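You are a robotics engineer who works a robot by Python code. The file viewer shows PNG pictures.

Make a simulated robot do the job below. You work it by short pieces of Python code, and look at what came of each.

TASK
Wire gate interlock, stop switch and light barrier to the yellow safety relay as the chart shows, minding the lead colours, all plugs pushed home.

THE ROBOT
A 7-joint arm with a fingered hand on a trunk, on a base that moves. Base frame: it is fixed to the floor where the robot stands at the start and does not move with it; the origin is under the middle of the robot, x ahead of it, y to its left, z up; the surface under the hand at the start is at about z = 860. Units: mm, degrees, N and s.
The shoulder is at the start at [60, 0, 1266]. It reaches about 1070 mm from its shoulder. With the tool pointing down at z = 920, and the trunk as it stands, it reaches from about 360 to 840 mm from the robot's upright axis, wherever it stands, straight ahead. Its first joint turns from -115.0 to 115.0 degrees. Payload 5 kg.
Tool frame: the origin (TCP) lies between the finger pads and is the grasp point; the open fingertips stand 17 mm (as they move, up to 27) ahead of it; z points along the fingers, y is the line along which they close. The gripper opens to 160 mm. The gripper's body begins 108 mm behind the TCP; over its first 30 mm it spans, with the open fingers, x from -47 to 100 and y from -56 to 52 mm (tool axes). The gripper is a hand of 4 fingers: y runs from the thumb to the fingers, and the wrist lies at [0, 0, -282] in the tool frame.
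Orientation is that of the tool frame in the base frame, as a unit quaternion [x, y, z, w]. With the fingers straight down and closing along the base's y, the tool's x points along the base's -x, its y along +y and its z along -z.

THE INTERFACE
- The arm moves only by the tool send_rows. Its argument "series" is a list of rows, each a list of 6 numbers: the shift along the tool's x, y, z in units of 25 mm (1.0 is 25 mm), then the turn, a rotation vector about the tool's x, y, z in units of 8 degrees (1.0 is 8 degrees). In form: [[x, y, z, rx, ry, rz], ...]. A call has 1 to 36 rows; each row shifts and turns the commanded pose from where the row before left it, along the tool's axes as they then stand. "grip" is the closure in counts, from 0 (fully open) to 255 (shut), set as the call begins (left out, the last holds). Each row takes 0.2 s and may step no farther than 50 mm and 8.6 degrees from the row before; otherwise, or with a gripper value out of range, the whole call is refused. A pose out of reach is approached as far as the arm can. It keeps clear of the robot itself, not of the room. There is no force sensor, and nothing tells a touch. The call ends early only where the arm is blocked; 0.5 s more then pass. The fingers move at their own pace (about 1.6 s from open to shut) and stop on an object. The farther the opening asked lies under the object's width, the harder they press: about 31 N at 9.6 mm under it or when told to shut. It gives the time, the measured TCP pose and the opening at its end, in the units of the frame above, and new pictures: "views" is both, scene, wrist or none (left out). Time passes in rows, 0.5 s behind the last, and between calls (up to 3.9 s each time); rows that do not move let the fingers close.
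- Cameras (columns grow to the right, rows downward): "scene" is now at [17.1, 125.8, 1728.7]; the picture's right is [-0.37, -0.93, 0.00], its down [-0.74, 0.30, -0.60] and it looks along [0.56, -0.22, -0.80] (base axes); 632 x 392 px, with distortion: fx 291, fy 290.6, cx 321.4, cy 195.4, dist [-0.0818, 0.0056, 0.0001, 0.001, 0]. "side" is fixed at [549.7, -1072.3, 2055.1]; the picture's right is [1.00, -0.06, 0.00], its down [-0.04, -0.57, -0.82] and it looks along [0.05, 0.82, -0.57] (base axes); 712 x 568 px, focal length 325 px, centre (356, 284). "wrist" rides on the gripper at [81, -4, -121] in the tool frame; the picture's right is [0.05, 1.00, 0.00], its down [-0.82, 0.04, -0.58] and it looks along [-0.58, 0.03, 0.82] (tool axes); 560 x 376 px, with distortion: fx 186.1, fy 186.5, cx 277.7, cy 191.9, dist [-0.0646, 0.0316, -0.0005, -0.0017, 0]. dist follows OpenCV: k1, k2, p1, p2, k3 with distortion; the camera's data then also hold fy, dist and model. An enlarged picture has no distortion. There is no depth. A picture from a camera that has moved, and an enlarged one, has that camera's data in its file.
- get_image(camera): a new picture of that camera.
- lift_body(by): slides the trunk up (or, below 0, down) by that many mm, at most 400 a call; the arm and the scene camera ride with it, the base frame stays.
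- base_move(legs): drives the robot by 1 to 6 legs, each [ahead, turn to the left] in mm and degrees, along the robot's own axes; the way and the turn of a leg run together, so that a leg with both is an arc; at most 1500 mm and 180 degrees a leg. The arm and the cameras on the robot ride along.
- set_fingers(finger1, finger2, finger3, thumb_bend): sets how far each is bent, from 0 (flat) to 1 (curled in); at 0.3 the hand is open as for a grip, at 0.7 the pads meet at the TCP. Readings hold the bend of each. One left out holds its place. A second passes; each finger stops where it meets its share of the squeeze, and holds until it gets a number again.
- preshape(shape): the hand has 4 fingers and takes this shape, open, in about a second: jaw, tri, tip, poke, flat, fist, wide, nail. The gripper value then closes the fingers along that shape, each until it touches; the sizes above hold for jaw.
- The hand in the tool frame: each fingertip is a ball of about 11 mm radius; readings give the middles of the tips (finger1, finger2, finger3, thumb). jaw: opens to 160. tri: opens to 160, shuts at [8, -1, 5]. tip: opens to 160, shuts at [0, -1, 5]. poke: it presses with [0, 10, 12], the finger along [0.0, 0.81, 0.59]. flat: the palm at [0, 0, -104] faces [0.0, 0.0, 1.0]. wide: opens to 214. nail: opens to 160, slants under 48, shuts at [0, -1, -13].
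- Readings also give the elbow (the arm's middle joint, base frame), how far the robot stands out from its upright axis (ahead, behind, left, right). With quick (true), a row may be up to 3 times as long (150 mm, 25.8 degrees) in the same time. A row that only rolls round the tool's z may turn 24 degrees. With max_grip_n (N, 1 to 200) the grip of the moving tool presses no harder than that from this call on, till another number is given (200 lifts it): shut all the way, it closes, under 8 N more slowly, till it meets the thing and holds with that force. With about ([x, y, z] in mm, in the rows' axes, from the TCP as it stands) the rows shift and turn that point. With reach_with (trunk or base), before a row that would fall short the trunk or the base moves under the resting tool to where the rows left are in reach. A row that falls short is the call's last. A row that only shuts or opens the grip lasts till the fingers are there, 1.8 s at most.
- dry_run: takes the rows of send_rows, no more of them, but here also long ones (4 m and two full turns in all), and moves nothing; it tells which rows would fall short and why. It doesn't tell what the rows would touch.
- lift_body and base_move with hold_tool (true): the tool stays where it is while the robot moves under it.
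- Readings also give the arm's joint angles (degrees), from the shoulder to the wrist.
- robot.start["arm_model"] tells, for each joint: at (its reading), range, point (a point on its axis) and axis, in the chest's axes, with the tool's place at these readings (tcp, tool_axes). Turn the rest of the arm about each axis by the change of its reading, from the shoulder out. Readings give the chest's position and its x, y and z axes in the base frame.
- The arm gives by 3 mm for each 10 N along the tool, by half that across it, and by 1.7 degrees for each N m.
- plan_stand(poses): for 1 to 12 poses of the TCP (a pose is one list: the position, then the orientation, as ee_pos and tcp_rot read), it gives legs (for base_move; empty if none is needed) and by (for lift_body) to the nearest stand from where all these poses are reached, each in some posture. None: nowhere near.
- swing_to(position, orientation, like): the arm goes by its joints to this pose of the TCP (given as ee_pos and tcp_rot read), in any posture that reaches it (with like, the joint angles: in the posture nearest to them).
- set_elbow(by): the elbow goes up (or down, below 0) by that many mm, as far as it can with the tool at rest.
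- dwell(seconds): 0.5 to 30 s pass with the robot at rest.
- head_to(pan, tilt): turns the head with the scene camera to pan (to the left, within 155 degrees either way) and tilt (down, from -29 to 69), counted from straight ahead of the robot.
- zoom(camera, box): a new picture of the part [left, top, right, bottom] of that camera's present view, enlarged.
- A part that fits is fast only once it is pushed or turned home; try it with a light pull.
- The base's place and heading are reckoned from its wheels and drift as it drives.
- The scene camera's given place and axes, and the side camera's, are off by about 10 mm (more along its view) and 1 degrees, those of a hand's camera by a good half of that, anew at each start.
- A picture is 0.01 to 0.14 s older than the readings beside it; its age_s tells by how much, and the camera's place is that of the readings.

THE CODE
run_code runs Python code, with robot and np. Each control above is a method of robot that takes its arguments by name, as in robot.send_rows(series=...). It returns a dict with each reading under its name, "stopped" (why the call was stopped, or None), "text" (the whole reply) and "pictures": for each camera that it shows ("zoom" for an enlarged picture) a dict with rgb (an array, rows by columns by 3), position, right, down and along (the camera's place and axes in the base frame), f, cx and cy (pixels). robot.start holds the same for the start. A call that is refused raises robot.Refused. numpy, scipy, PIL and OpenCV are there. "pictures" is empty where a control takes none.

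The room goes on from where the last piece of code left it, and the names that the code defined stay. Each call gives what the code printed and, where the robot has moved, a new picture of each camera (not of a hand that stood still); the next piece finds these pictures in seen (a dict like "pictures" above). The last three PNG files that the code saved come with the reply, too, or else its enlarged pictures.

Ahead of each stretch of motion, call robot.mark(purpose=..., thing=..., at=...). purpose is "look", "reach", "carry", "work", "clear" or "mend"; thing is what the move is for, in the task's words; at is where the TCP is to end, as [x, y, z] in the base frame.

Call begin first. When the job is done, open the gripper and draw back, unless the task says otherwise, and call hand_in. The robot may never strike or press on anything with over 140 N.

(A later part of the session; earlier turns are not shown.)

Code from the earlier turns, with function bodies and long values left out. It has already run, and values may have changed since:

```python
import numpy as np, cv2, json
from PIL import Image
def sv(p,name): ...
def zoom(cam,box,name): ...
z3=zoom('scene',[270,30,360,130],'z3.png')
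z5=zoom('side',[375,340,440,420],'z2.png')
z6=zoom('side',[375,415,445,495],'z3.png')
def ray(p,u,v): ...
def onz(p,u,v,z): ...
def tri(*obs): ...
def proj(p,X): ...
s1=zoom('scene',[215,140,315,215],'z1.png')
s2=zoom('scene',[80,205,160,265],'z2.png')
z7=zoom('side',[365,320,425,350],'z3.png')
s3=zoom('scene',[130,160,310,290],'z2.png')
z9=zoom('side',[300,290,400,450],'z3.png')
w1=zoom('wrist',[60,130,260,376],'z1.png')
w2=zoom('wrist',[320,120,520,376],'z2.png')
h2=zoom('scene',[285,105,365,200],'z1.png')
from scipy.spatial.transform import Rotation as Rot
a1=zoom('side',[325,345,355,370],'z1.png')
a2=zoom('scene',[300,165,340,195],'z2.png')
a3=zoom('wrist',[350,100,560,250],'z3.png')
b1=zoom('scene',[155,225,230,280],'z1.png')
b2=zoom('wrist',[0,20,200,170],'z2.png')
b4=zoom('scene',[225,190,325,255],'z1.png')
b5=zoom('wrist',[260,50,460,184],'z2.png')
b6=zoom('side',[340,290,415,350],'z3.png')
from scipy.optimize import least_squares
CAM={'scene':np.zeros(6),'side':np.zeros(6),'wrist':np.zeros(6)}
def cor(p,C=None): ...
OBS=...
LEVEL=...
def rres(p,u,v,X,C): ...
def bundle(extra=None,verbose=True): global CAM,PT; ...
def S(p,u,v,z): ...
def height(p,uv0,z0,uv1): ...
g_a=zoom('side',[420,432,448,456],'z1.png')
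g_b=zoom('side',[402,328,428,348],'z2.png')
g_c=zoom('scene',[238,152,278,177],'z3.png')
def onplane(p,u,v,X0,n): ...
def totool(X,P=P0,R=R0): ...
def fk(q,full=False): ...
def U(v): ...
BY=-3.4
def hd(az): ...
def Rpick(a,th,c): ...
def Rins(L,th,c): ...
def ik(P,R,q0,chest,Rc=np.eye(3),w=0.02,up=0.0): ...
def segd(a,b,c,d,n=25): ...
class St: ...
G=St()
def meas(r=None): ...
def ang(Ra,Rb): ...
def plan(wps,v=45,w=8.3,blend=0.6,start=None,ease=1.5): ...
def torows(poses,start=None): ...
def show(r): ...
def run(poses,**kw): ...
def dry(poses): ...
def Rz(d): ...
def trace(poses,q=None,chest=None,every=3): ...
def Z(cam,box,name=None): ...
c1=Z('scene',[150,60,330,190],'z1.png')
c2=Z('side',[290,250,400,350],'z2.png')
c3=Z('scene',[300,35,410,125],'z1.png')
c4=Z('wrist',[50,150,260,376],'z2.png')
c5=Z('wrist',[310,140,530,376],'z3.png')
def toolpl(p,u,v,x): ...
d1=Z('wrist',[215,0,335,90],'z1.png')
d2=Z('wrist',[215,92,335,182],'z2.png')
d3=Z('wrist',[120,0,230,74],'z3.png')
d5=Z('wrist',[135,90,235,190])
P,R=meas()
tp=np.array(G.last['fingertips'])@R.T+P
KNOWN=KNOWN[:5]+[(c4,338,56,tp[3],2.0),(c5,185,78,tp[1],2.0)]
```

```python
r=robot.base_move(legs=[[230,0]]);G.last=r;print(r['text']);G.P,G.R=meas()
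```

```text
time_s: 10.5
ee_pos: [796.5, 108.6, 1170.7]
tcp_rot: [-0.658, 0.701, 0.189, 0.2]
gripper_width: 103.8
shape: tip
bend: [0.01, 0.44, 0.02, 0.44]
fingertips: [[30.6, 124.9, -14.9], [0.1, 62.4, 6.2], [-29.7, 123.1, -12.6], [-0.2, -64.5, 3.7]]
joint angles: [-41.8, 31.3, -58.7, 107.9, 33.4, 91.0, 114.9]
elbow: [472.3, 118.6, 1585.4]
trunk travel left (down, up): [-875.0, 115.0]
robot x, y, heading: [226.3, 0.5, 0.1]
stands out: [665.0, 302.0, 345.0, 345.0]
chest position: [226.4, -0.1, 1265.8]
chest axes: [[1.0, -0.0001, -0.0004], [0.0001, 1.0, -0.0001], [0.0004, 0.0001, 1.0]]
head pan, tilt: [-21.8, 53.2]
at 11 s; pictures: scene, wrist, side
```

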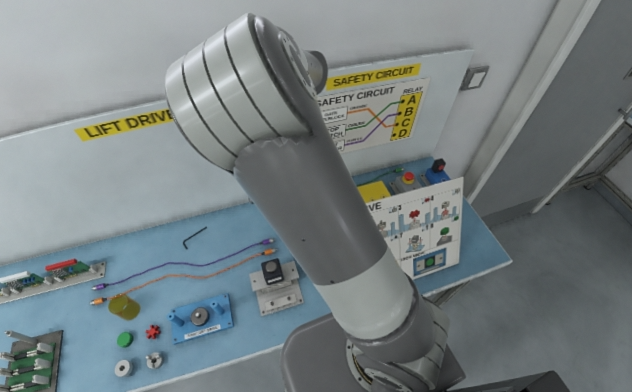

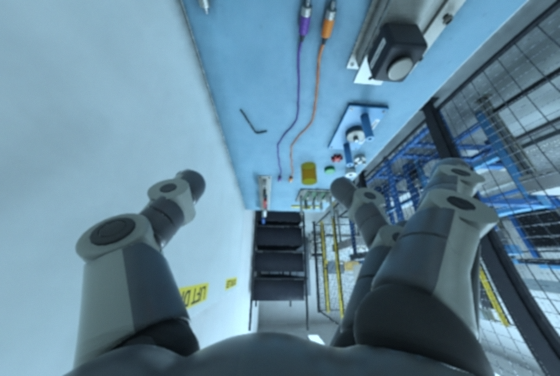

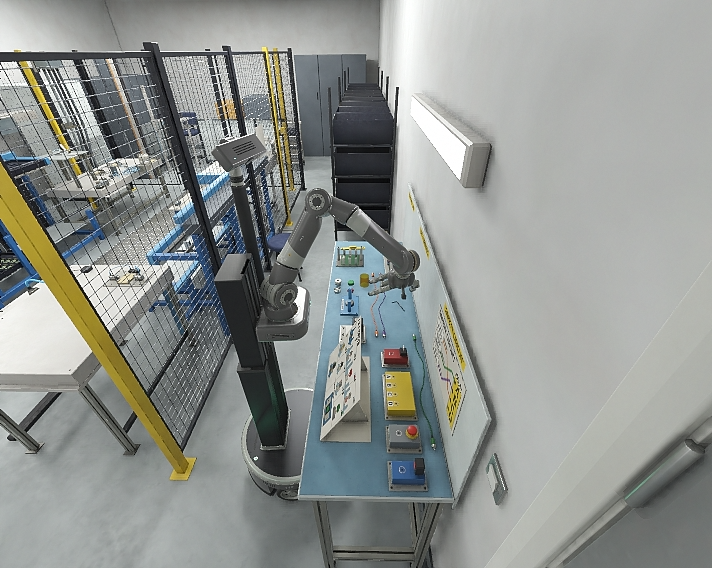

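```python
e1=Z('scene',[160,225,320,350],'z1.png')
e2=Z('wrist',[280,0,460,120],'z2.png')
e3=Z('scene',[355,145,465,215],'z3.png')
e4=Z('wrist',[225,90,395,200],'z4.png')
def mosaic(ps,name,cols=2):
    h=max(p['rgb'].shape[0] for p in ps);w=max(p['rgb'].shape[1] for p in ps);rows=-(-len(ps)//cols)
    M=np.zeros((rows*h,cols*w,3),np.uint8)
    for i,p in enumerate(ps): a=p['rgb'];M[(i//cols)*h:(i//cols)*h+a.shape[0],(i%cols)*w:(i%cols)*w+a.shape[1]]=a
    Image.fromarray(M).save(name)
def overlay(p,pts,name,sc=2):
    im=cv2.resize(p['rgb'],None,fx=sc,fy=sc,interpolation=cv2.INTER_CUBIC)
    for n,X in pts.items():
        u,v=proj(cor(p),X)[0]
        if 0<=u<p['rgb'].shape[1] and 0<=v<p['rgb'].shape[0]:
            c=(int(round((u+.5)*sc)),int(round((v+.5)*sc)));cv2.drawMarker(im,c,(255,0,0),cv2.MARKER_CROSS,7,1);cv2.putText(im,n,(c[0]+5,c[1]-5),0,.4,(255,0,0),1)
    Image.fromarray(im).save(name)
overlay(e1,PT,'z1.png');overlay(e2,PT,'z2.png');overlay(e4,PT,'z3.png')
import os;os.remove('z4.png')
```

```text
at 11 s; pictures: z1.png, z2.png, z3.png
```

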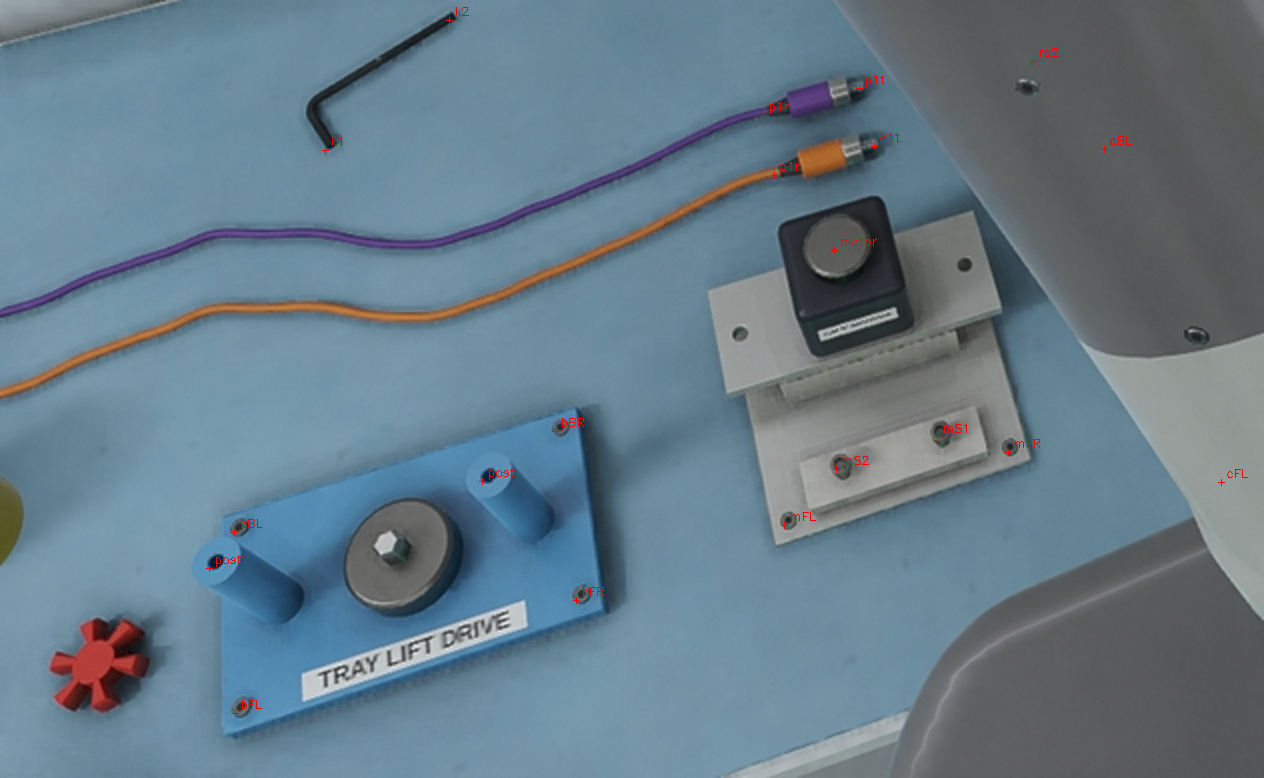

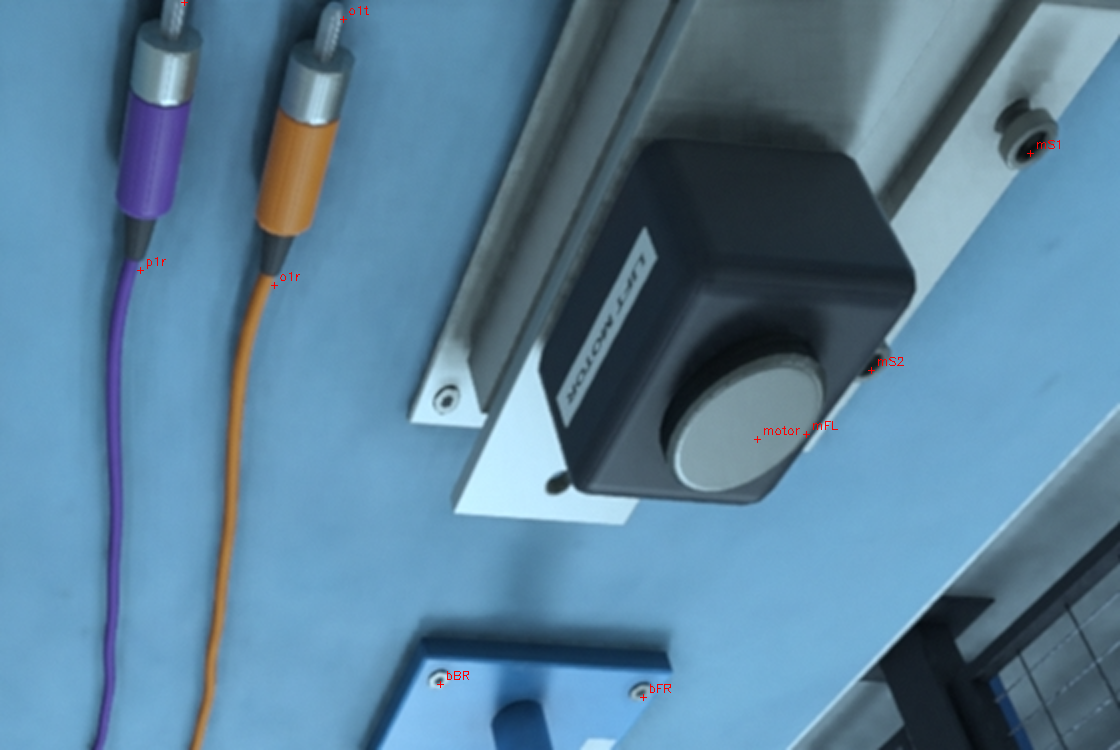

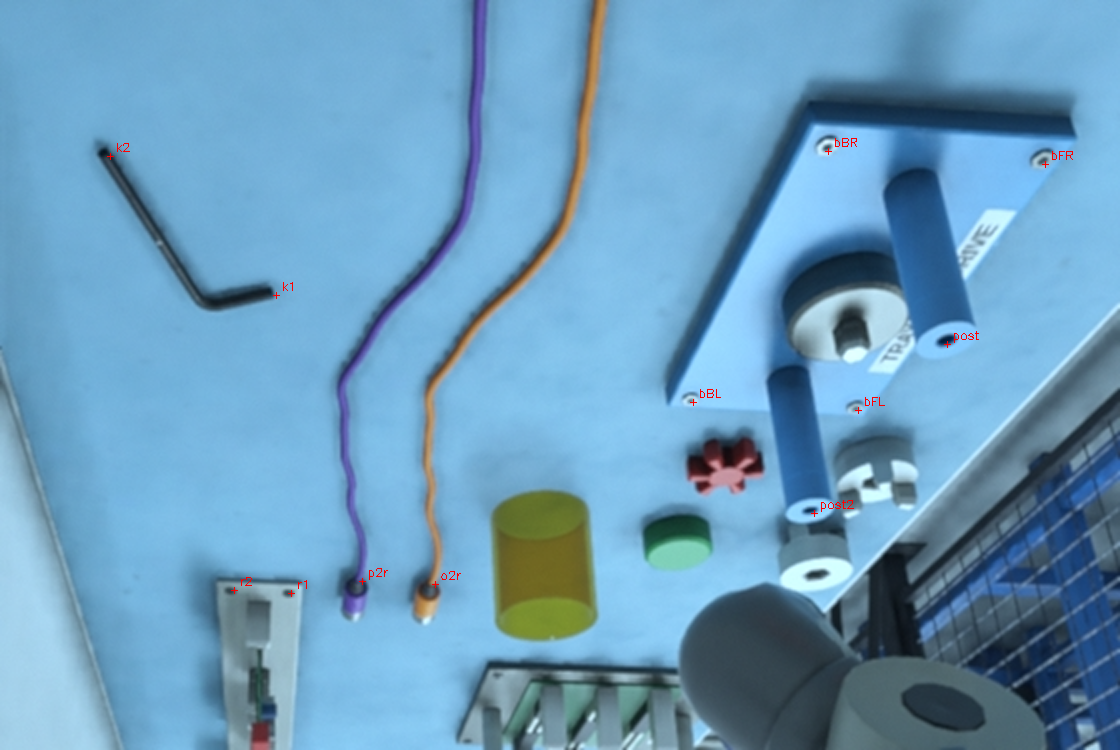

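```python
for p in (z3,s1,s2,s3,h2,a2,b1,b4,w1,w2,a3,b2,b5,g_c,c1,c3,c4,c5,d1,d2,d3,d5): p['old']=True
CAM['odo']=np.zeros(3)
def odo(X,C,vec=False):
    o=C['odo'];return Rz(o[2])@X+(0 if vec else np.array([o[0],o[1],0]))
def cor(p,C=None):
    C=C or CAM;d=C[p['cam']]
    if 'M' not in p:
        M=np.stack([p['right'],p['down'],p['along']],1);U_,_,Vt=np.linalg.svd(M);p['M']=U_@Vt
    M=p['M'];M2=M@Rot.from_rotvec(np.radians(d[3:6])).as_matrix();pos=np.array(p['position'])+M@d[:3]
    if p.get('old'): M2=odo(M2,C,True);pos=odo(pos,C)
    q=dict(p);q['position']=pos;q['right'],q['down'],q['along']=M2.T
    return q
def bundle(verbose=True,only=None):
    global CAM,PT
    names=list(OBS);X0=np.concatenate([tri(*[(cor(p),u,v) for p,u,v in OBS[n]])[0] for n in names])
    x0=np.concatenate([CAM['scene'],CAM['side'],CAM['wrist'],CAM['odo'],X0])
    def un(x): return {'scene':x[:6],'side':x[6:12],'wrist':x[12:18],'odo':x[18:21]},dict(zip(names,x[21:].reshape(-1,3)))
    def f(x):
        C,P=un(x);r=[C['scene']/[7,7,12,.8,.8,.8],C['side']/[7,7,12,.8,.8,.8],C['wrist']/[4,4,6,.5,.5,.5],C['odo']/[4,4,.4]];cache={}
        def rr(p,u,v,X):
            if id(p) not in cache: cache[id(p)]=cor(p,C)
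            q=cache[id(p)];e=X-q['position'];z=e@q['along']
            return np.array([e@q['right']-z*(u-q['cx'])/q['f'],e@q['down']-z*(v-q['cy'])/q['f']]),z
        for n in names:
            for p,u,v in OBS[n]:
                e,z=rr(p,u,v,P[n]);r.append(e/(0.3+1.2*z/p['f']))
        for p,u,v,X,s in KNOWN: r.append(rr(p,u,v,odo(X,C) if (p.get('old') or p is a1) else X)[0]/s)
        for L in LEVEL:
            z=np.array([P[n][2] for n in L]);r.append((z-z.mean())/0.7)
        return np.concatenate(r)
    s=least_squares(f,x0,loss='soft_l1',max_nfev=25);CAM,PT=un(s.x)
    sd=np.sqrt(np.diag(np.linalg.inv(s.jac.T@s.jac)))
    for i,k in enumerate(CAM): print(k,np.round(CAM[k],2).tolist(),np.round(sd[6*i:6*i+len(CAM[k])],2).tolist())
    if verbose:
        for i,n in enumerate(names):
            if only is None or n in only: print(n,PT[n],sd[21+3*i:24+3*i],[round(float(np.linalg.norm(rres(p,u,v,PT[n],CAM))),1) for p,u,v in OBS[n]])
def add2(p,d,sc=2):
    for n,(u,v) in d.items(): OBS.setdefault(n,[]).append((p,(u+.5)/sc-.5,(v+.5)/sc-.5))
add2(e1,dict(bBR=(560,427),bFR=(582,594),bBL=(240,526),bFL=(242,706),post=(488,476),post2=(216,563),mS1=(941,431),mS2=(842,464),mFR=(1010,446),mFL=(789,520),motor=(837,247),o1r=(777,172),p1r=(769,110)))
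add2(e2,dict(o1r=(268,274),p1r=(134,260),o1t=(335,6),mS1=(1030,149),motor=(747,424),bBR=(438,679),bFR=(641,691)))
add2(e4,dict(bBR=(826,146),bFR=(1043,159),bBL=(691,399),bFL=(856,406),post=(946,340),post2=(812,510),r1=(289,592),r2=(231,590)))
bundle()
SOCKPX=dict(red=(z5,241,95),A=(z5,257,261),B=(z5,263,321),C=(z5,269,384),D=(z5,275,451),grey=(z6,276,128),blue=(z6,300,389))
SK={n:S(p,u,v,907) for n,(p,u,v) in SOCKPX.items()};print(SK)
overlay(e3,SK,'z1.png')
```

```text
scene [-17.15, -0.32, 2.87, 0.8, 0.49, 0.34] [4.09, 3.06, 4.32, 0.18, 0.29, 0.17]
side [5.05, 0.27, -1.18, -0.65, -0.92, 0.05] [4.74, 4.2, 7.94, 0.14, 0.17, 0.26]
wrist [5.12, 1.32, -5.03, 0.43, 0.89, 0.31] [1.08, 1.14, 1.29, 0.17, 0.18, 0.15]
odo [1.3, -1.33, -0.04] [1.43, 1.6, 0.11]
bFR [534.  301.6 875.3] [1.5 2.1 2.6] [0.2, 0.4, 0.1, 1.1, 0.2, 0.4, 0.0]
bBR [616.2 296.2 875.1] [1.2 2.1 2.6] [0.2, 0.7, 0.6, 0.2, 0.2, 0.2, 0.1]
bFL [544.3 453.  875.6] [1.9 3.  2.7] [0.2, 0.9, 0.2, 0.7, 0.5, 0.8]
post [576.  317.1 946.5] [1.4 2.2 2.3] [0.4, 1.1, 0.9, 0.6, 0.2, 0.2]
bBL [626.4 447.1 875.4] [1.6 3.2 2.7] [0.4, 0.1, 0.6, 0.2, 0.4]
mFR [524.4  91.5 867.1] [1.4 1.1 2.6] [0.0, 0.3, 1.2, 0.6]
mFL [532.5 203.5 867. ] [1.4 1.6 2.6] [0.1, 0.3, 0.2, 0.4]
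mS1 [537.7 122.1 888.4] [1.2 1.1 2.5] [0.3, 0.5, 0.3, 2.2, 0.4, 0.9]
mS2 [541.  171.6 888.7] [1.3 1.4 2.6] [0.2, 0.3, 0.2, 1.0, 0.6]
cFR [ 440.9 -418.4  868.7] [2.5 2.6 2.6] [0.3, 0.1]
cFL [470.4  -1.1 868.5] [1.5 1.  2.6] [0.5, 0.2, 0.3]
cTL [ 620.8  -11.6 1126.6] [1.3 1.3 1.8] [0.4, 0.3]
cBL [662.1 -15.  864.2] [1.8 1.3 3.2] [0.1, 0.3]
k1 [826.4 388.2 863.3] [1.9 3.6 3.2] [2.0, 0.3]
k2 [886.5 311.5 863. ] [1.9 3.4 3.2] [0.9, 0.4]
o1t [709.5 104.  869.9] [0.8 1.2 2.6] [1.3, 0.2, 0.2, 0.3]
p1t [747.5 100.9 869.9] [1.3 1.7 2.7] [1.0, 0.4]
o1r [712.9 159.9 870.2] [0.8 1.5 2.6] [1.2, 0.5, 0.1, 0.5, 0.3]
p1r [751.4 156.1 870.4] [0.9 1.6 2.6] [0.8, 0.5, 0.2, 1.6, 0.2]
g1r [896.8  64.7 870. ] [1.7 2.1 2.7] [0.2, 0.0]
g1t [901.  118.2 869.9] [1.7 2.3 2.7] [0.5, 0.3]
p2r [785.8 643.2 870. ] [2.2 4.7 2.7] [0.1, 0.4, 1.1]
o2r [739.1 646.9 870.2] [2.3 4.6 2.7] [0.4, 0.7]
r1 [832.3 667.9 866.8] [2.4 5.1 3.3] [0.3, 0.4, 1.0]
r2 [870.1 665.1 866.9] [2.5 5.2 3.3] [0.5, 0.7, 1.3]
rs1 [843.5  -4.2 866.9] [1.7 2.  2.7] [2.6, 0.5]
rs2 [728.    2.9 867.2] [1.2 1.4 2.6] [0.9, 0.3]
red [761.7 -38.6 907.1] [1.3 1.5 2.7] [0.4, 0.2]
motor [613.6 141.2 964.6] [1.  1.2 2.1] [0.9, 0.4, 3.5, 0.9, 0.3]
post2 [583.3 432.4 946.9] [1.8 2.9 2.5] [0.2, 0.2, 0.3, 0.2]
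{'red': array([760.9, -38.2, 907. ]), 'A': array([ 752., -172.,  907.]), 'B': array([ 749.2, -215.7,  907. ]), 'C': array([ 746.3, -259.4,  907. ]), 'D': array([ 743.1, -303.3,  907. ]), 'grey': array([ 734.2, -426.8,  907. ]), 'blue': array([ 725.2, -556.2,  907. ])}
at 11 s; pictures: z1.png
```

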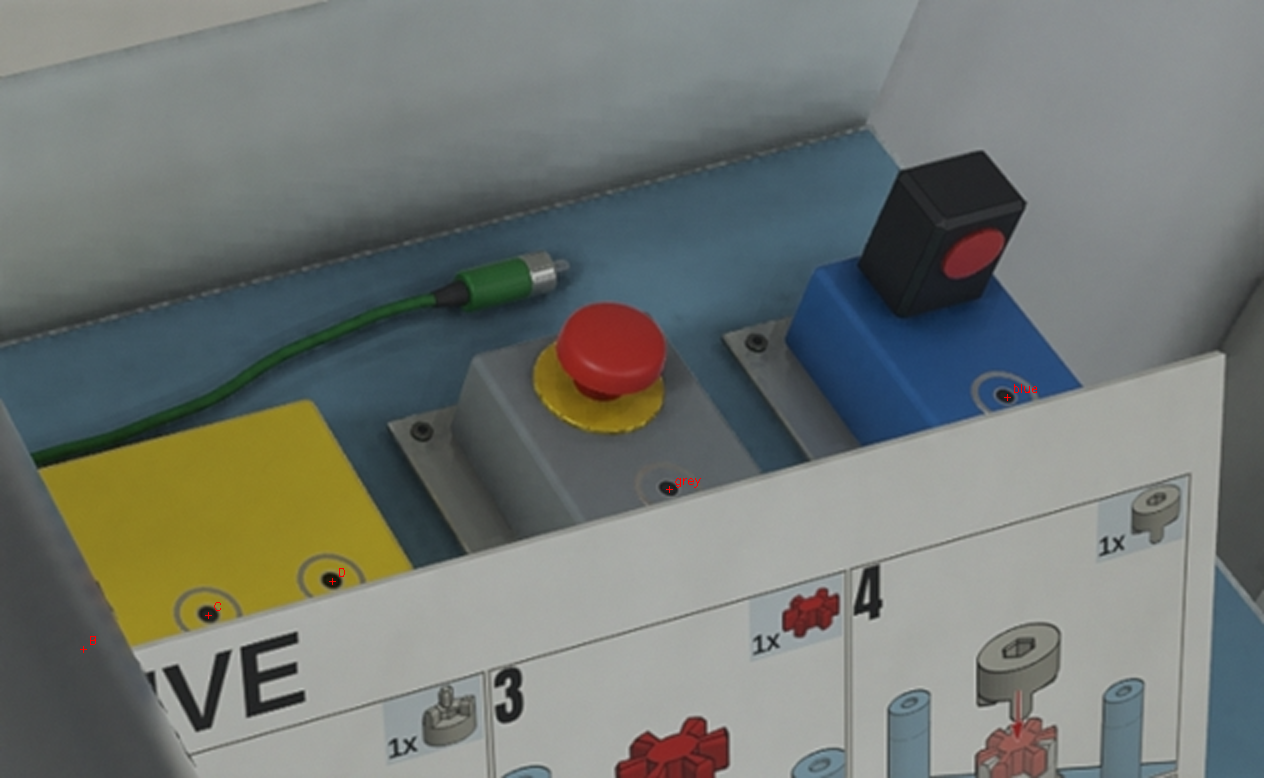

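```python
add2(e3,dict(C=(208,613),D=(331,580),grey=(668,488),blue=(1005,396),g2r=(434,299),g2t=(568,264),cTR=(1222,353)))
for n,(p,u,v) in SOCKPX.items():
    if n in('C','D','grey','blue'): OBS[n].append((p,u,v))
OBS['g2r'].append((g_a,323,146));OBS['g2t'].append((g_a,363,378));OBS['cTR'].append((z9,387,391))
LEVEL[0]+=['g2r','g2t'];LEVEL+=[['C','D'],['cTL','cTR']]
bundle(only=['C','D','grey','blue','red','g2r','g2t','g1r','g1t','cTL','cTR'])
T2=lambda p1,a,p2,b:tri((cor(p1),*a),(cor(p2),*b))
print('mushroom',T2(e3,(305.5,171),z6,(372,105)),'sensor top',T2(e3,(484,91),z6,(425,337)),'relay corner',T2(e3,(156,200),z5,(411,496)),'key',T2(s1,(428,73),z7,(456,425)),'kb',T2(s1,(402,88),z7,(490,436)))
TZ=861
print('board foot',[S(z6,u,v,TZ) for u,v in[(551,0),(603,240),(665,540)]],[S(g_b,u,v,TZ) for u,v in[(407,0),(462,280),(518,555)]],[S(g_c,u,v,TZ) for u,v in[(0,160),(300,92),(631,21)]])
print('keyblock',[S(z7,u,v,933) for u,v in[(411,436),(492,436),(499,503),(417,503)]])
```

```text
scene [-17.93, 0.27, 3.05, 0.83, 0.55, 0.38] [3.03, 2.99, 4.11, 0.18, 0.21, 0.16]
side [6.74, 0.12, -0.9, -0.65, -0.96, 0.14] [4.55, 3.91, 7.82, 0.12, 0.16, 0.23]
wrist [5.16, 1.33, -5.24, 0.44, 0.85, 0.34] [1.05, 1.13, 1.26, 0.16, 0.17, 0.15]
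odo [1.49, -1.21, -0.03] [1.36, 1.39, 0.08]
cTL [ 621.3  -11.5 1126.3] [1.2 1.2 1.6] [0.3, 0.2]
g1r [896.7  64.1 870.4] [1.7 2.  2.6] [0.2, 0.1]
g1t [900.9 117.6 870.3] [1.7 2.2 2.6] [0.7, 0.4]
red [761.8 -38.8 907.2] [1.2 1.4 2.6] [0.4, 0.2]
C [ 746.2 -259.7  907.3] [1.6 1.8 2.5] [0.1, 0.1]
D [ 743.  -303.5  907.3] [1.7 2.  2.5] [0.1, 0.1]
grey [ 734.2 -426.8  907.1] [2.1 2.5 2.6] [0.0, 0.0]
blue [ 725.  -556.2  907.1] [2.5 3.2 2.7] [0.1, 0.1]
g2r [ 863.6 -422.7  870.5] [2.4 2.6 2.6] [0.3, 0.1]
g2t [ 859.6 -477.5  870.5] [2.5 2.9 2.6] [0.3, 0.0]
cTR [ 588.9 -429.5 1126. ] [2.1 2.8 1.7] [0.5, 1.7]
mushroom (array([ 782. , -429.6,  928.8]), [0.0, 0.0]) sensor top (array([ 778.6, -560. ,  958.5]), [0.3, 0.3]) relay corner (array([ 813.3, -336.2,  907. ]), [0.7, 0.7]) key (array([813.9, -42.8, 951.6]), [0.0, 0.0]) kb (array([832.2, -25.6, 926. ]), [0.1, 0.1])
board foot [array([ 908.8, -334.4,  861. ]), array([ 900.9, -471. ,  861. ]), array([ 891.4, -612.2,  861. ])] [array([948.3, 231.3, 861. ]), array([938.5,  98.7, 861. ]), array([930.4, -16.7, 861. ])] [array([942.7, 152.6, 861. ]), array([936.4,  56.7, 861. ]), array([927.4, -52.2, 861. ])]
keyblock [array([799.7, -30. , 933. ]), array([831.3, -32. , 933. ]), array([827.9, -66.6, 933. ]), array([796.5, -64.6, 933. ])]
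at 11 s; pictures: none, as the robot has not moved
```

```python
RB=Rz(BY)
def obox(c,size,z0,z1): return ('box',np.array([c[0],c[1],(z0+z1)/2]),np.array([size[0]/2,size[1]/2,(z1-z0)/2]),RB)
def cyl(c,r,z0,z1): return ('cyl',np.array([c[0],c[1],(z0+z1)/2]),r,(z1-z0)/2)
SK={n:(PT[n].copy() if n in PT else S(p,u,v,907.2)) for n,(p,u,v) in SOCKPX.items()}
cb=(PT['cFL']+PT['cFR'])/2;ct=(PT['cTL']+PT['cTR'])/2;e_=U(ct-cb);vv_=hd(90);e_=U(e_-vv_*(e_@vv_))
WORLD={'table':obox((700,200),(900,1700),800,TZ),'wall':obox(np.array([937.7,84])+hd(0)[:2]*50,(100,1700),800,1315),
 'redbox':obox(SK['red'][:2]+hd(0)[:2]*19,(110,60),TZ,906),'keyblock':obox((814,-47),(31,35),900,930),'key':obox((814,-44),(4,26),900,958),
 'relay':obox((SK['B']+SK['C'])[:2]/2+hd(0)[:2]*19,(110,187),TZ,907),'greybox':obox(SK['grey'][:2]+hd(0)[:2]*19,(110,69),TZ,906),'estop':cyl((782,-430),18,900,940),
 'bluebox':obox(SK['blue'][:2]+hd(0)[:2]*19,(110,60),TZ,906),'sensor':obox((778.6,-560),(32,36),900,959),
 'card':('box',(cb+ct)/2,np.array([np.linalg.norm(ct-cb)/2,210,4]),np.stack([e_,vv_,np.cross(e_,vv_)],1)),
 'motor':obox((612,140),(54,54),TZ,968),'flange':obox((612,140),(56,136),TZ,912),'mplate':obox((584,144),(134,126),TZ,867),'bplate':obox((580,375),(96,166),TZ,876),'post':cyl(PT['post'],11,TZ,947),'cup':cyl((680,578),29,TZ,931),
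 'allen':obox((858,352),(66,86),TZ,866)}
for yy in(-75,-368):
    for k in range(6): WORLD['rib%d_%d'%(yy,k)]=obox((655+(yy+12)*0.06-k*11-50,yy),(100,8),TZ,TZ+36*(k+1)) if k<4 else obox((655+(yy+12)*0.06-k*11-15,yy),(30,8),TZ,TZ+36*(k+1))
def sdf(o,X):
    if o[0]=='box': q=np.abs((X-o[1])@o[3])-o[2]
    else: d=X-o[1];q=np.stack([np.linalg.norm(d[:,:2],axis=1)-o[2],np.abs(d[:,2])-o[3]],1)
    return np.linalg.norm(np.maximum(q,0),axis=1)+np.minimum(q.max(1),0)
def chain(pts,rs,n=6):
    return [(np.array(a,float)+(np.array(b)-np.array(a))*t,ra+(rb-ra)*t) for a,b,ra,rb in zip(pts[:-1],pts[1:],rs[:-1],rs[1:]) for t in np.linspace(0,1,n)]
def handmodel(o):
    t=o/2+11;m=np.interp(t,[11,22,40,63,91],[48,53,63,71.5,70]);d=np.interp(t,[11,22,63,91],[19,28,68,84])
    H={'f2':chain([(0,t-.5,6),(0,d,-22),(0,m,-59),(0,38,-106)],[11,13,14.5,15]),'thumb':chain([(0,-t-1.5,4),(0,-d,-23),(0,-m,-61),(0,-38,-106)],[11,13,14.5,15])}
    for n,x in(('f1',30),('f3',-30)): H[n]=chain([(x,124,-14),(x,106,-39),(x,78,-70),(x,38,-108)],[11.5,15,16,16])
    H['palm']=[(np.array([0,y,-138.]),48) for y in(-8,0,5)]+[(np.array([x,33,-122.]),20) for x in(-30,0,30)]
    H['block']=[(np.array([-60,y,z],float),5) for y in(-14,0,14) for z in(-124,-140,-156)]
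    H['cam']=[(np.array([x,y,z],float),4) for y in(-9,7) for x,z in((97,-120),(79,-124),(101,-145),(88,-156),(70,-136),(55,-140))]
    H['wrist']=chain([(0,0,-170),(0,0,-215),(0,0,-245),(0,0,-285)],[32,33,42,52],4)
    return H
def clear(poses,o,extra=None,lim=25,skip=()):
    H=handmodel(o);res={};W=dict(WORLD);W.update(extra or {})
    for i,(P,R) in enumerate(poses):
        for hn,sp in H.items():
            X=np.array([s[0] for s in sp])@R.T+P;rr=np.array([s[1] for s in sp])
            for wn,ob in W.items():
                if wn in skip: continue
                d=(sdf(ob,X)-rr).min();k=(hn,wn[:7] if wn.startswith('rib') else wn)
                if d<lim and (k not in res or d<res[k][0]): res[k]=(round(float(d),1),i)
    print(sorted(res.items(),key=lambda t:t[1][0]))
PINCH=np.array([0,-1,5.])
g1a=U((PT['g1t']-PT['g1r'])*[1,1,0]);g1p=PT['g1t']-34*g1a;print(g1a,np.degrees(np.arctan2(g1a[1],g1a[0])),g1p)
Rg1=Rpick(hd(90),60,-1)
for x in(843,846,849):
    Pg=np.array([x,g1p[1]+3,873.5])-Rg1@PINCH;clear([(Pg,Rg1)],122,lim=15)
Pg=np.array([843,g1p[1]+3,873.5])-Rg1@PINCH
pa=plan([(Pg+[-4,0,50],Rg1)],v=45);clear(pa,122);dry(pa);trace(pa)
```

```text
[ 0.1  1.  -0. ] 85.51124831066757 [898.3  83.7 870.3]
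[(('cam', 'keyblock'), (-0.7, 0)), (('f2', 'table'), (0.6, 0)), (('thumb', 'table'), (2.4, 0)), (('f1', 'table'), (2.5, 0)), (('cam', 'key'), (7.2, 0)), (('thumb', 'wall'), (9.6, 0)), (('palm', 'key'), (13.3, 0))]
[(('cam', 'keyblock'), (-0.7, 0)), (('f2', 'table'), (0.6, 0)), (('thumb', 'table'), (2.4, 0)), (('f1', 'table'), (2.5, 0)), (('thumb', 'wall'), (6.6, 0)), (('cam', 'key'), (10.2, 0)), (('palm', 'key'), (12.6, 0))]
[(('f2', 'table'), (0.6, 0)), (('cam', 'keyblock'), (0.8, 0)), (('thumb', 'table'), (2.4, 0)), (('f1', 'table'), (2.5, 0)), (('thumb', 'wall'), (3.6, 0)), (('palm', 'key'), (12.2, 0)), (('cam', 'key'), (13.2, 0))]
[(('thumb', 'wall'), (13.5, 7)), (('cam', 'key'), (22.3, 7))]
8 every row is in reach
fingertips at the last pose, as now bent (base frame): [[710.0, 58.0, 926.0], [775.0, 91.0, 923.0], [715.0, 111.0, 954.0], [902.0, 82.0, 925.0]]
0 [ 799.  107. 1158.] [-41.  33. -58. 108.  35.  91. 114.] e0.0 elb [ 480.  124. 1579.] card 213
3 [ 817.   96. 1049.] [-35.  46. -53. 108.  47.  87. 104.] e0.0 elb [ 547.  145. 1515.] card 201
6 [836.  86. 940.] [-30.  60. -48. 103.  58.  84.  99.] e0.0 elb [ 602.  149. 1436.] card 203
7 [838.  84. 928.] [-30.  62. -47. 102.  59.  84.  98.] e0.0 elb [ 608.  149. 1427.] card 199
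at 11 s; pictures: scene, wrist, side
```

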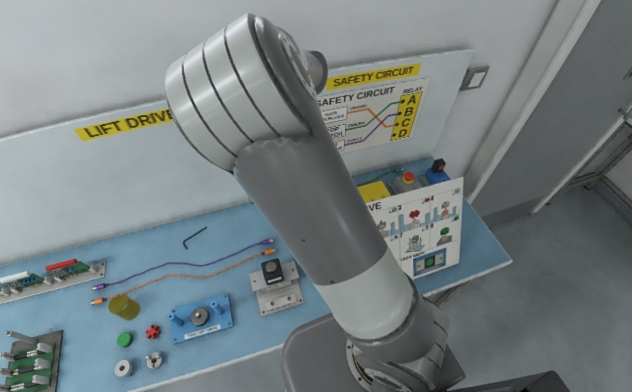

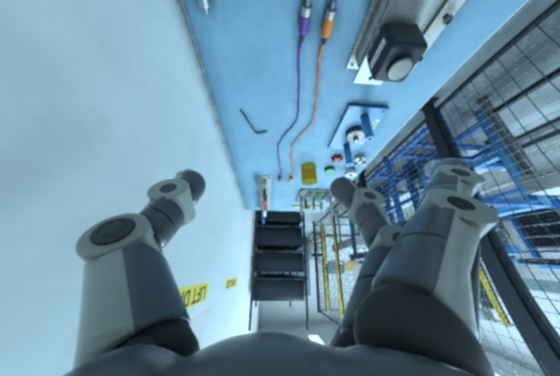

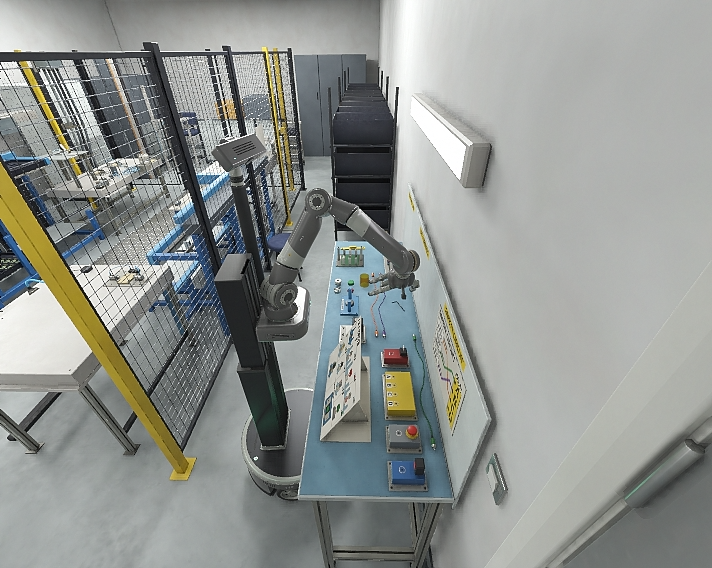

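```python
Rg1=Rpick(hd(90),62,-1)
Pg=np.array([845,g1p[1]+3,873.5])-Rg1@PINCH
r=run(plan([(Pg+[-2,0,45],Rg1)],v=45),grip=59)
f1=Z('wrist',[90,40,330,200],'z1.png')
f2=Z('side',[375,300,445,375],'z2.png')
```

```text
t 12.5 stopped None P [841.7  86.3 922. ] err [-0.2  1.9 -0.9] rot err [0.09, 0.05, 0.16] w 122.1 bend [0.01, 0.39, 0.02, 0.4] 
 tips [[30.6, 124.9, -14.9], [0.4, 72.4, 6.1], [-29.7, 123.1, -12.6], [0.6, -74.1, 4.1]] q [-29.0, 60.5, -45.0, 101.0, 58.2, 79.8, 101.6] elb [604.0, 147.3, 1433.0] chest [226.3, -0.1, 1267.7]
at 13 s; pictures: scene, wrist, side, z1.png, z2.png
```

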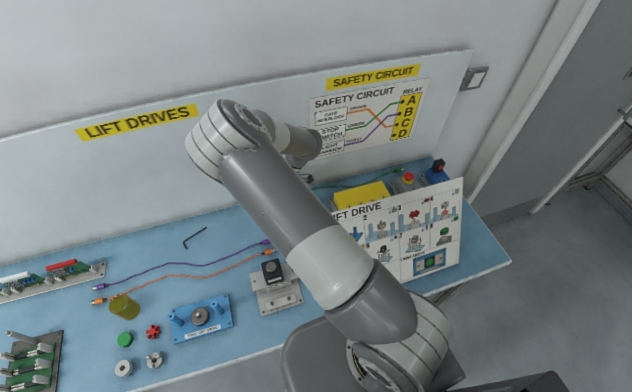

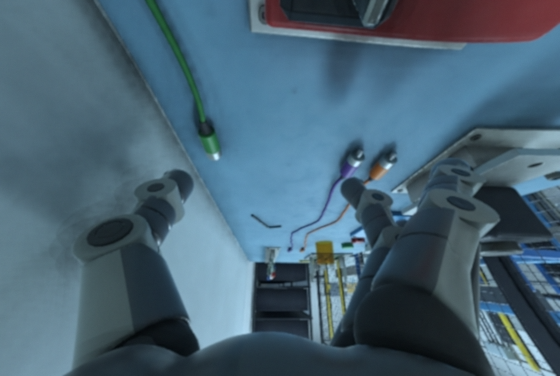

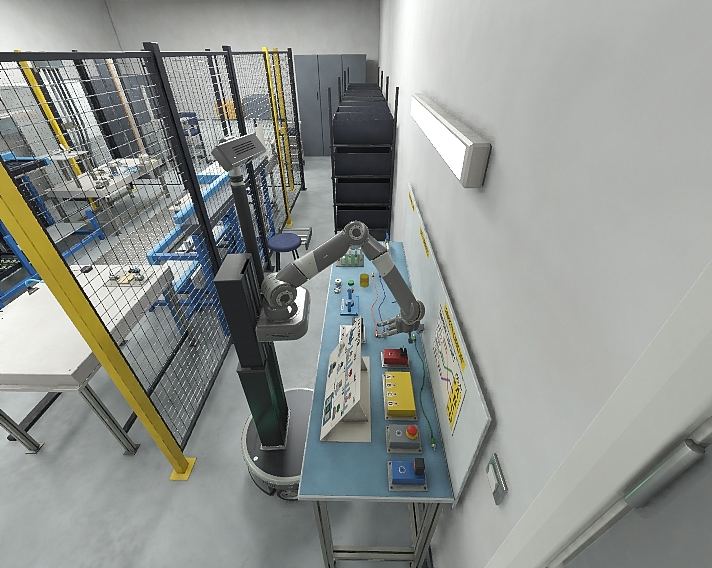

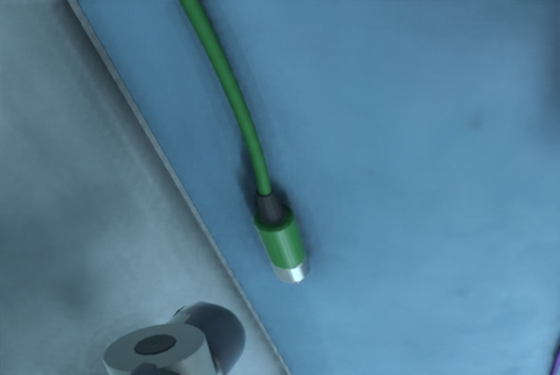

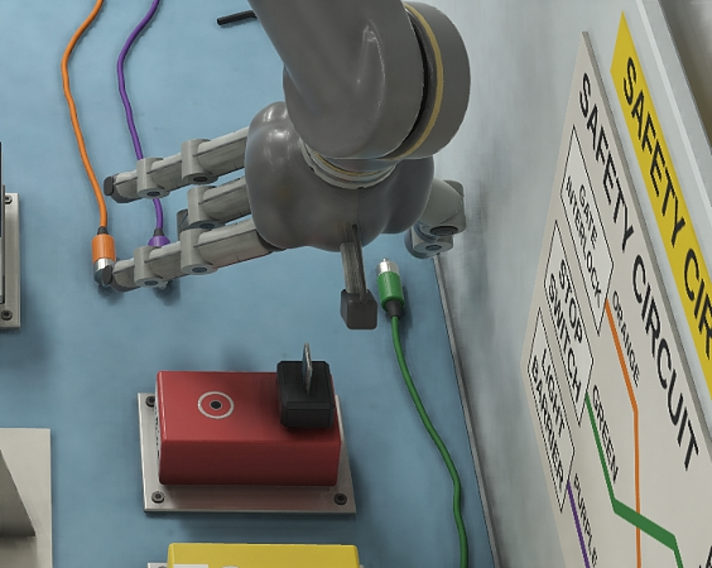

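```python
f3=Z('wrist',[160,85,262,170],'z1.png')
f4=Z('wrist',[235,0,485,60],'z2.png')
f5=Z('wrist',[315,125,420,195],'z3.png')
overlay(f3,PT,'z1.png');overlay(f4,PT,'z2.png');overlay(f5,PT,'z3.png')
```

```text
at 13 s; pictures: z1.png, z2.png, z3.png
```

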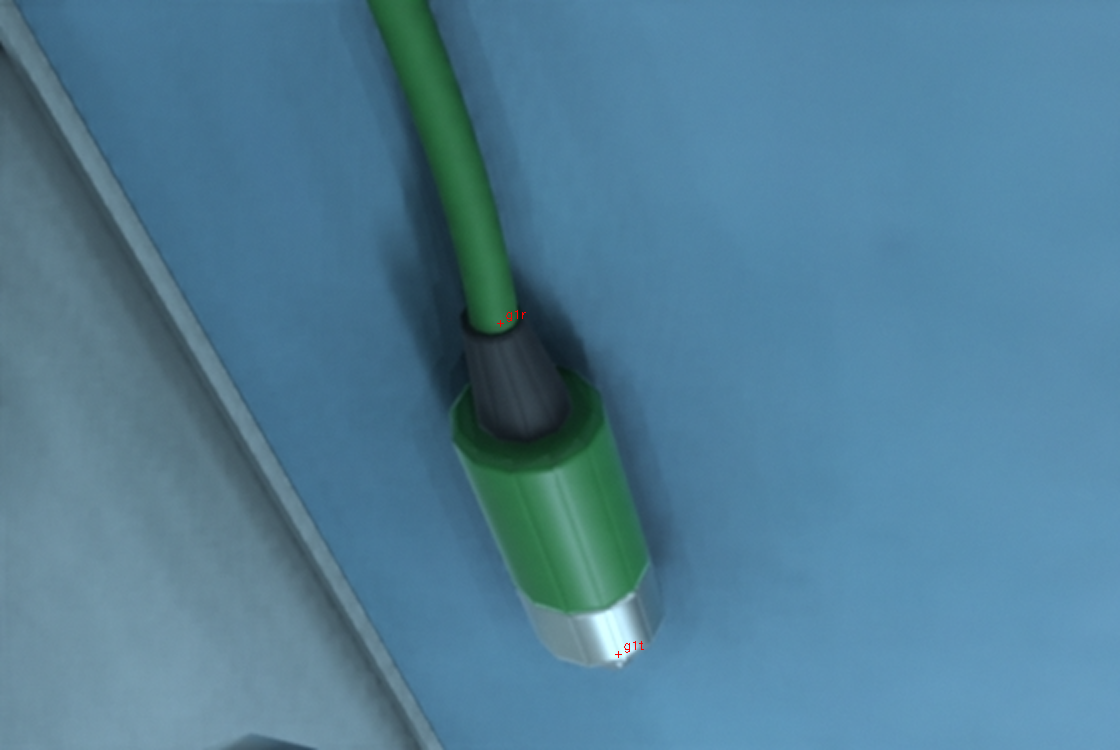

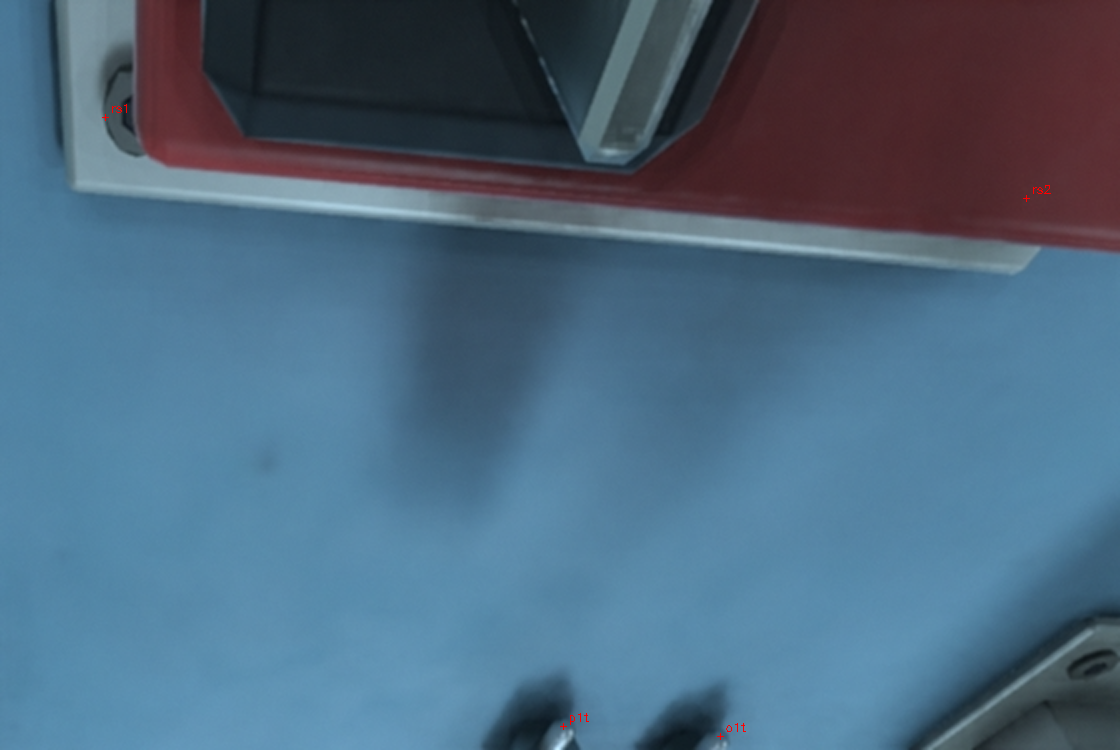

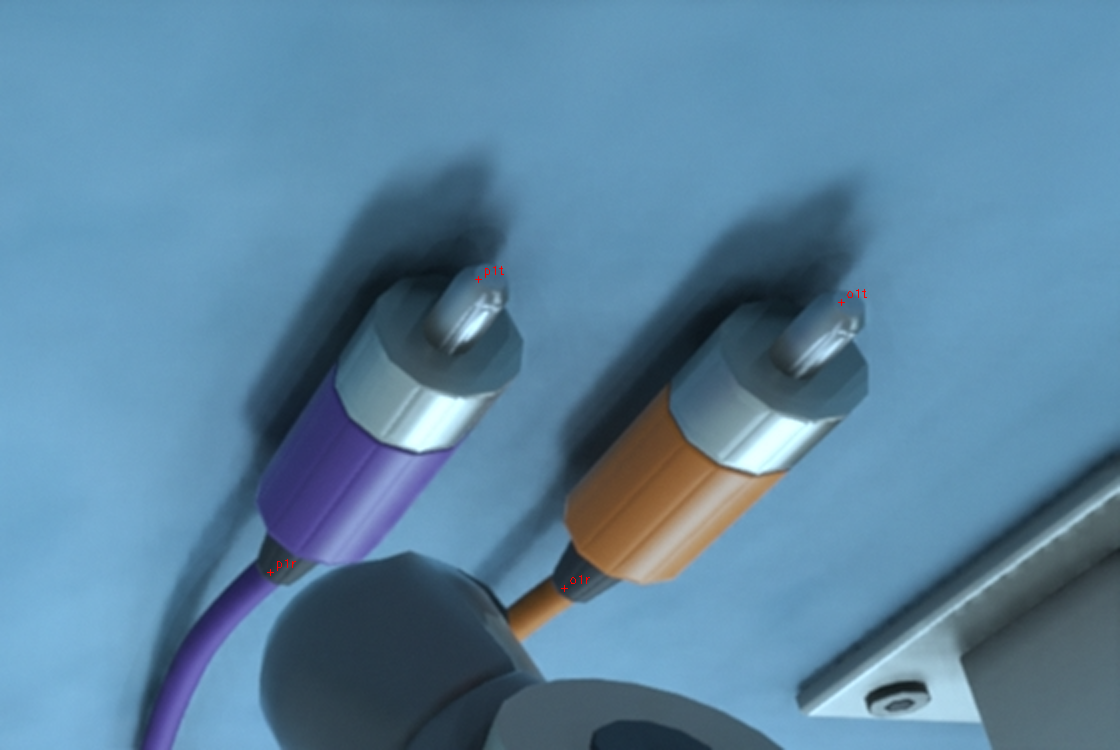

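```python
OBS['rs1']=[OBS['rs1'][0],(g_c,568,227)]
add2(f3,dict(g1r=(493,317)));add2(f5,dict(p1t=(487,277),o1t=(848,301),p1r=(273,571),o1r=(567,588)));add2(f4,dict(rs1=(135,112)))
OBS['g1r']+=[(g_c,305,158),(g_b,358,345)];OBS['g1t']+=[(g_c,132,195)]
bundle(only=['g1r','g1t','p1t','o1t','p1r','o1r','rs1','C','red'])
h=lambda a:(a+.5)/2-.5
zc=PT['g1r'][2]
print('back face',S(f3,h(528),h(415),zc),'edges',S(f3,h(452),h(418),zc),S(f3,h(604),h(410),zc))
print('p1 face',S(f5,h(448),h(336),zc),'edges',S(f5,h(374),h(322),zc),S(f5,h(522),h(350),zc))
print('board foot',[S(f3,h(u),h(v),zc-9) for u,v in[(5,48),(200,385),(420,745)]],'table edge',[S(f3,h(u),h(v),zc-9) for u,v in[(22,0),(235,370),(443,745)]])
P,R=meas()
def toolpl(p,u,v,x):
    P,R=p['tcp'];return (onplane(p,u,v,P+R@[x,0,0],R[:,0])-P)@R
f6=Z('wrist',[50,150,260,376],'z1.png')
print('cam body',[ (onplane(f2,u,v,P+R@[0,0,-135],R[:,2])-P)@R for u,v in[(341,305),(377,305),(345,328),(374,328)]])
print('keyblock corner',tri((cor(f4),h(245),h(137)),(cor(z7),490,438)),tri((cor(f4),h(638),h(172)),(cor(z7),416,438)))
```

```text
scene [-19.0, -0.27, 3.92, 0.8, 0.63, 0.41] [2.46, 2.61, 2.77, 0.15, 0.17, 0.14]
side [5.94, -1.41, -0.26, -0.71, -0.92, 0.19] [4.19, 3.5, 4.54, 0.11, 0.15, 0.19]
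wrist [5.2, 1.48, -5.07, 0.51, 0.82, 0.38] [0.91, 1.04, 1.22, 0.11, 0.16, 0.11]
odo [1.63, -0.63, -0.06] [0.83, 1.15, 0.07]
o1t [709.4 103.4 870.6] [0.7 0.8 1.4] [1.4, 0.1, 0.1, 0.5, 0.1]
p1t [747.1  99.9 870.7] [0.9 1.2 1.4] [1.0, 0.8, 0.1]
o1r [713.  159.2 870.8] [0.7 1.  1.4] [1.3, 0.5, 0.1, 0.5, 0.3, 0.0]
p1r [751.4 155.3 871. ] [0.7 1.  1.4] [0.9, 0.4, 0.3, 1.6, 0.2, 0.0]
g1r [896.8  63.  870.7] [0.9 1.4 1.5] [0.9, 0.3, 0.1, 0.2, 0.2]
g1t [901.  116.8 870.7] [1.1 1.5 1.5] [0.9, 0.5, 0.4]
rs1 [839.7  -5.1 867.7] [1.  1.1 1.6] [0.5, 0.1, 0.0]
red [761.6 -39.1 907.4] [1.  1.3 1.8] [0.2, 0.1]
C [ 745.8 -259.8  907.6] [1.4 1.4 1.7] [0.1, 0.1]
back face [897.9  75.9 870.7] edges [906.1  76.4 870.7] [889.7  75.2 870.7]
p1 face [747.3 109.1 870.7] edges [755.7 106.9 870.7] [738.7 111.3 870.7]
board foot [array([934.3,  41.6, 861.7]), array([937.7,  80.7, 861.7]), array([942. , 151.3, 861.7])] table edge [array([930. ,  37.3, 861.7]), array([932.7,  78.5, 861.7]), array([938.6, 151.2, 861.7])]
cam body [array([  84.1,    4.5, -135. ]), array([  84.2,  -16.7, -135. ]), array([  98. ,    3.2, -135. ]), array([  98.1,  -13.8, -135. ])]
keyblock corner (array([830.6, -23.8, 924.3]), [2.1, 2.1]) (array([802.7, -22.1, 924.5]), [1.2, 1.2])
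at 13 s; pictures: z1.png
```

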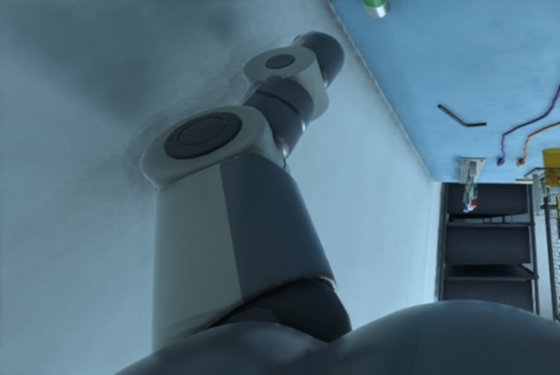

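```python
TZ=862
WORLD['table']=obox((700,200),(900,1700),800,TZ);WORLD['keyblock']=obox((815,-42),(32,38),900,928)
Pg=np.array([844.8,88.5,874.3])-Rg1@np.array([0,0,5.])
pa=plan([(Pg,Rg1)],v=25);clear(pa,122,lim=12)
r=run(pa)
f7=Z('wrist',[130,130,260,240],'z1.png')
f8=Z('side',[385,310,440,365],'z2.png')
```

```text
[(('f2', 'table'), (0.4, 3)), (('thumb', 'table'), (2.2, 3)), (('f1', 'table'), (3.5, 3)), (('thumb', 'wall'), (6.9, 3)), (('cam', 'keyblock'), (7.1, 3)), (('cam', 'key'), (9.0, 1))]
t 13.7 stopped None P [844.   87.4 880.8] err [-0.7  1.2  2.1] rot err [-0.01, -0.0, 0.06] w 122.1 bend [0.01, 0.39, 0.02, 0.4] 
 tips [[30.6, 124.9, -14.9], [0.4, 72.4, 6.1], [-29.7, 123.1, -12.6], [0.6, -74.1, 4.1]] q [-27.3, 65.3, -42.5, 98.5, 62.2, 77.7, 100.4] elb [619.7, 143.6, 1398.3] chest [226.3, -0.1, 1267.7]
at 14 s; pictures: scene, wrist, side, z1.png, z2.png
```

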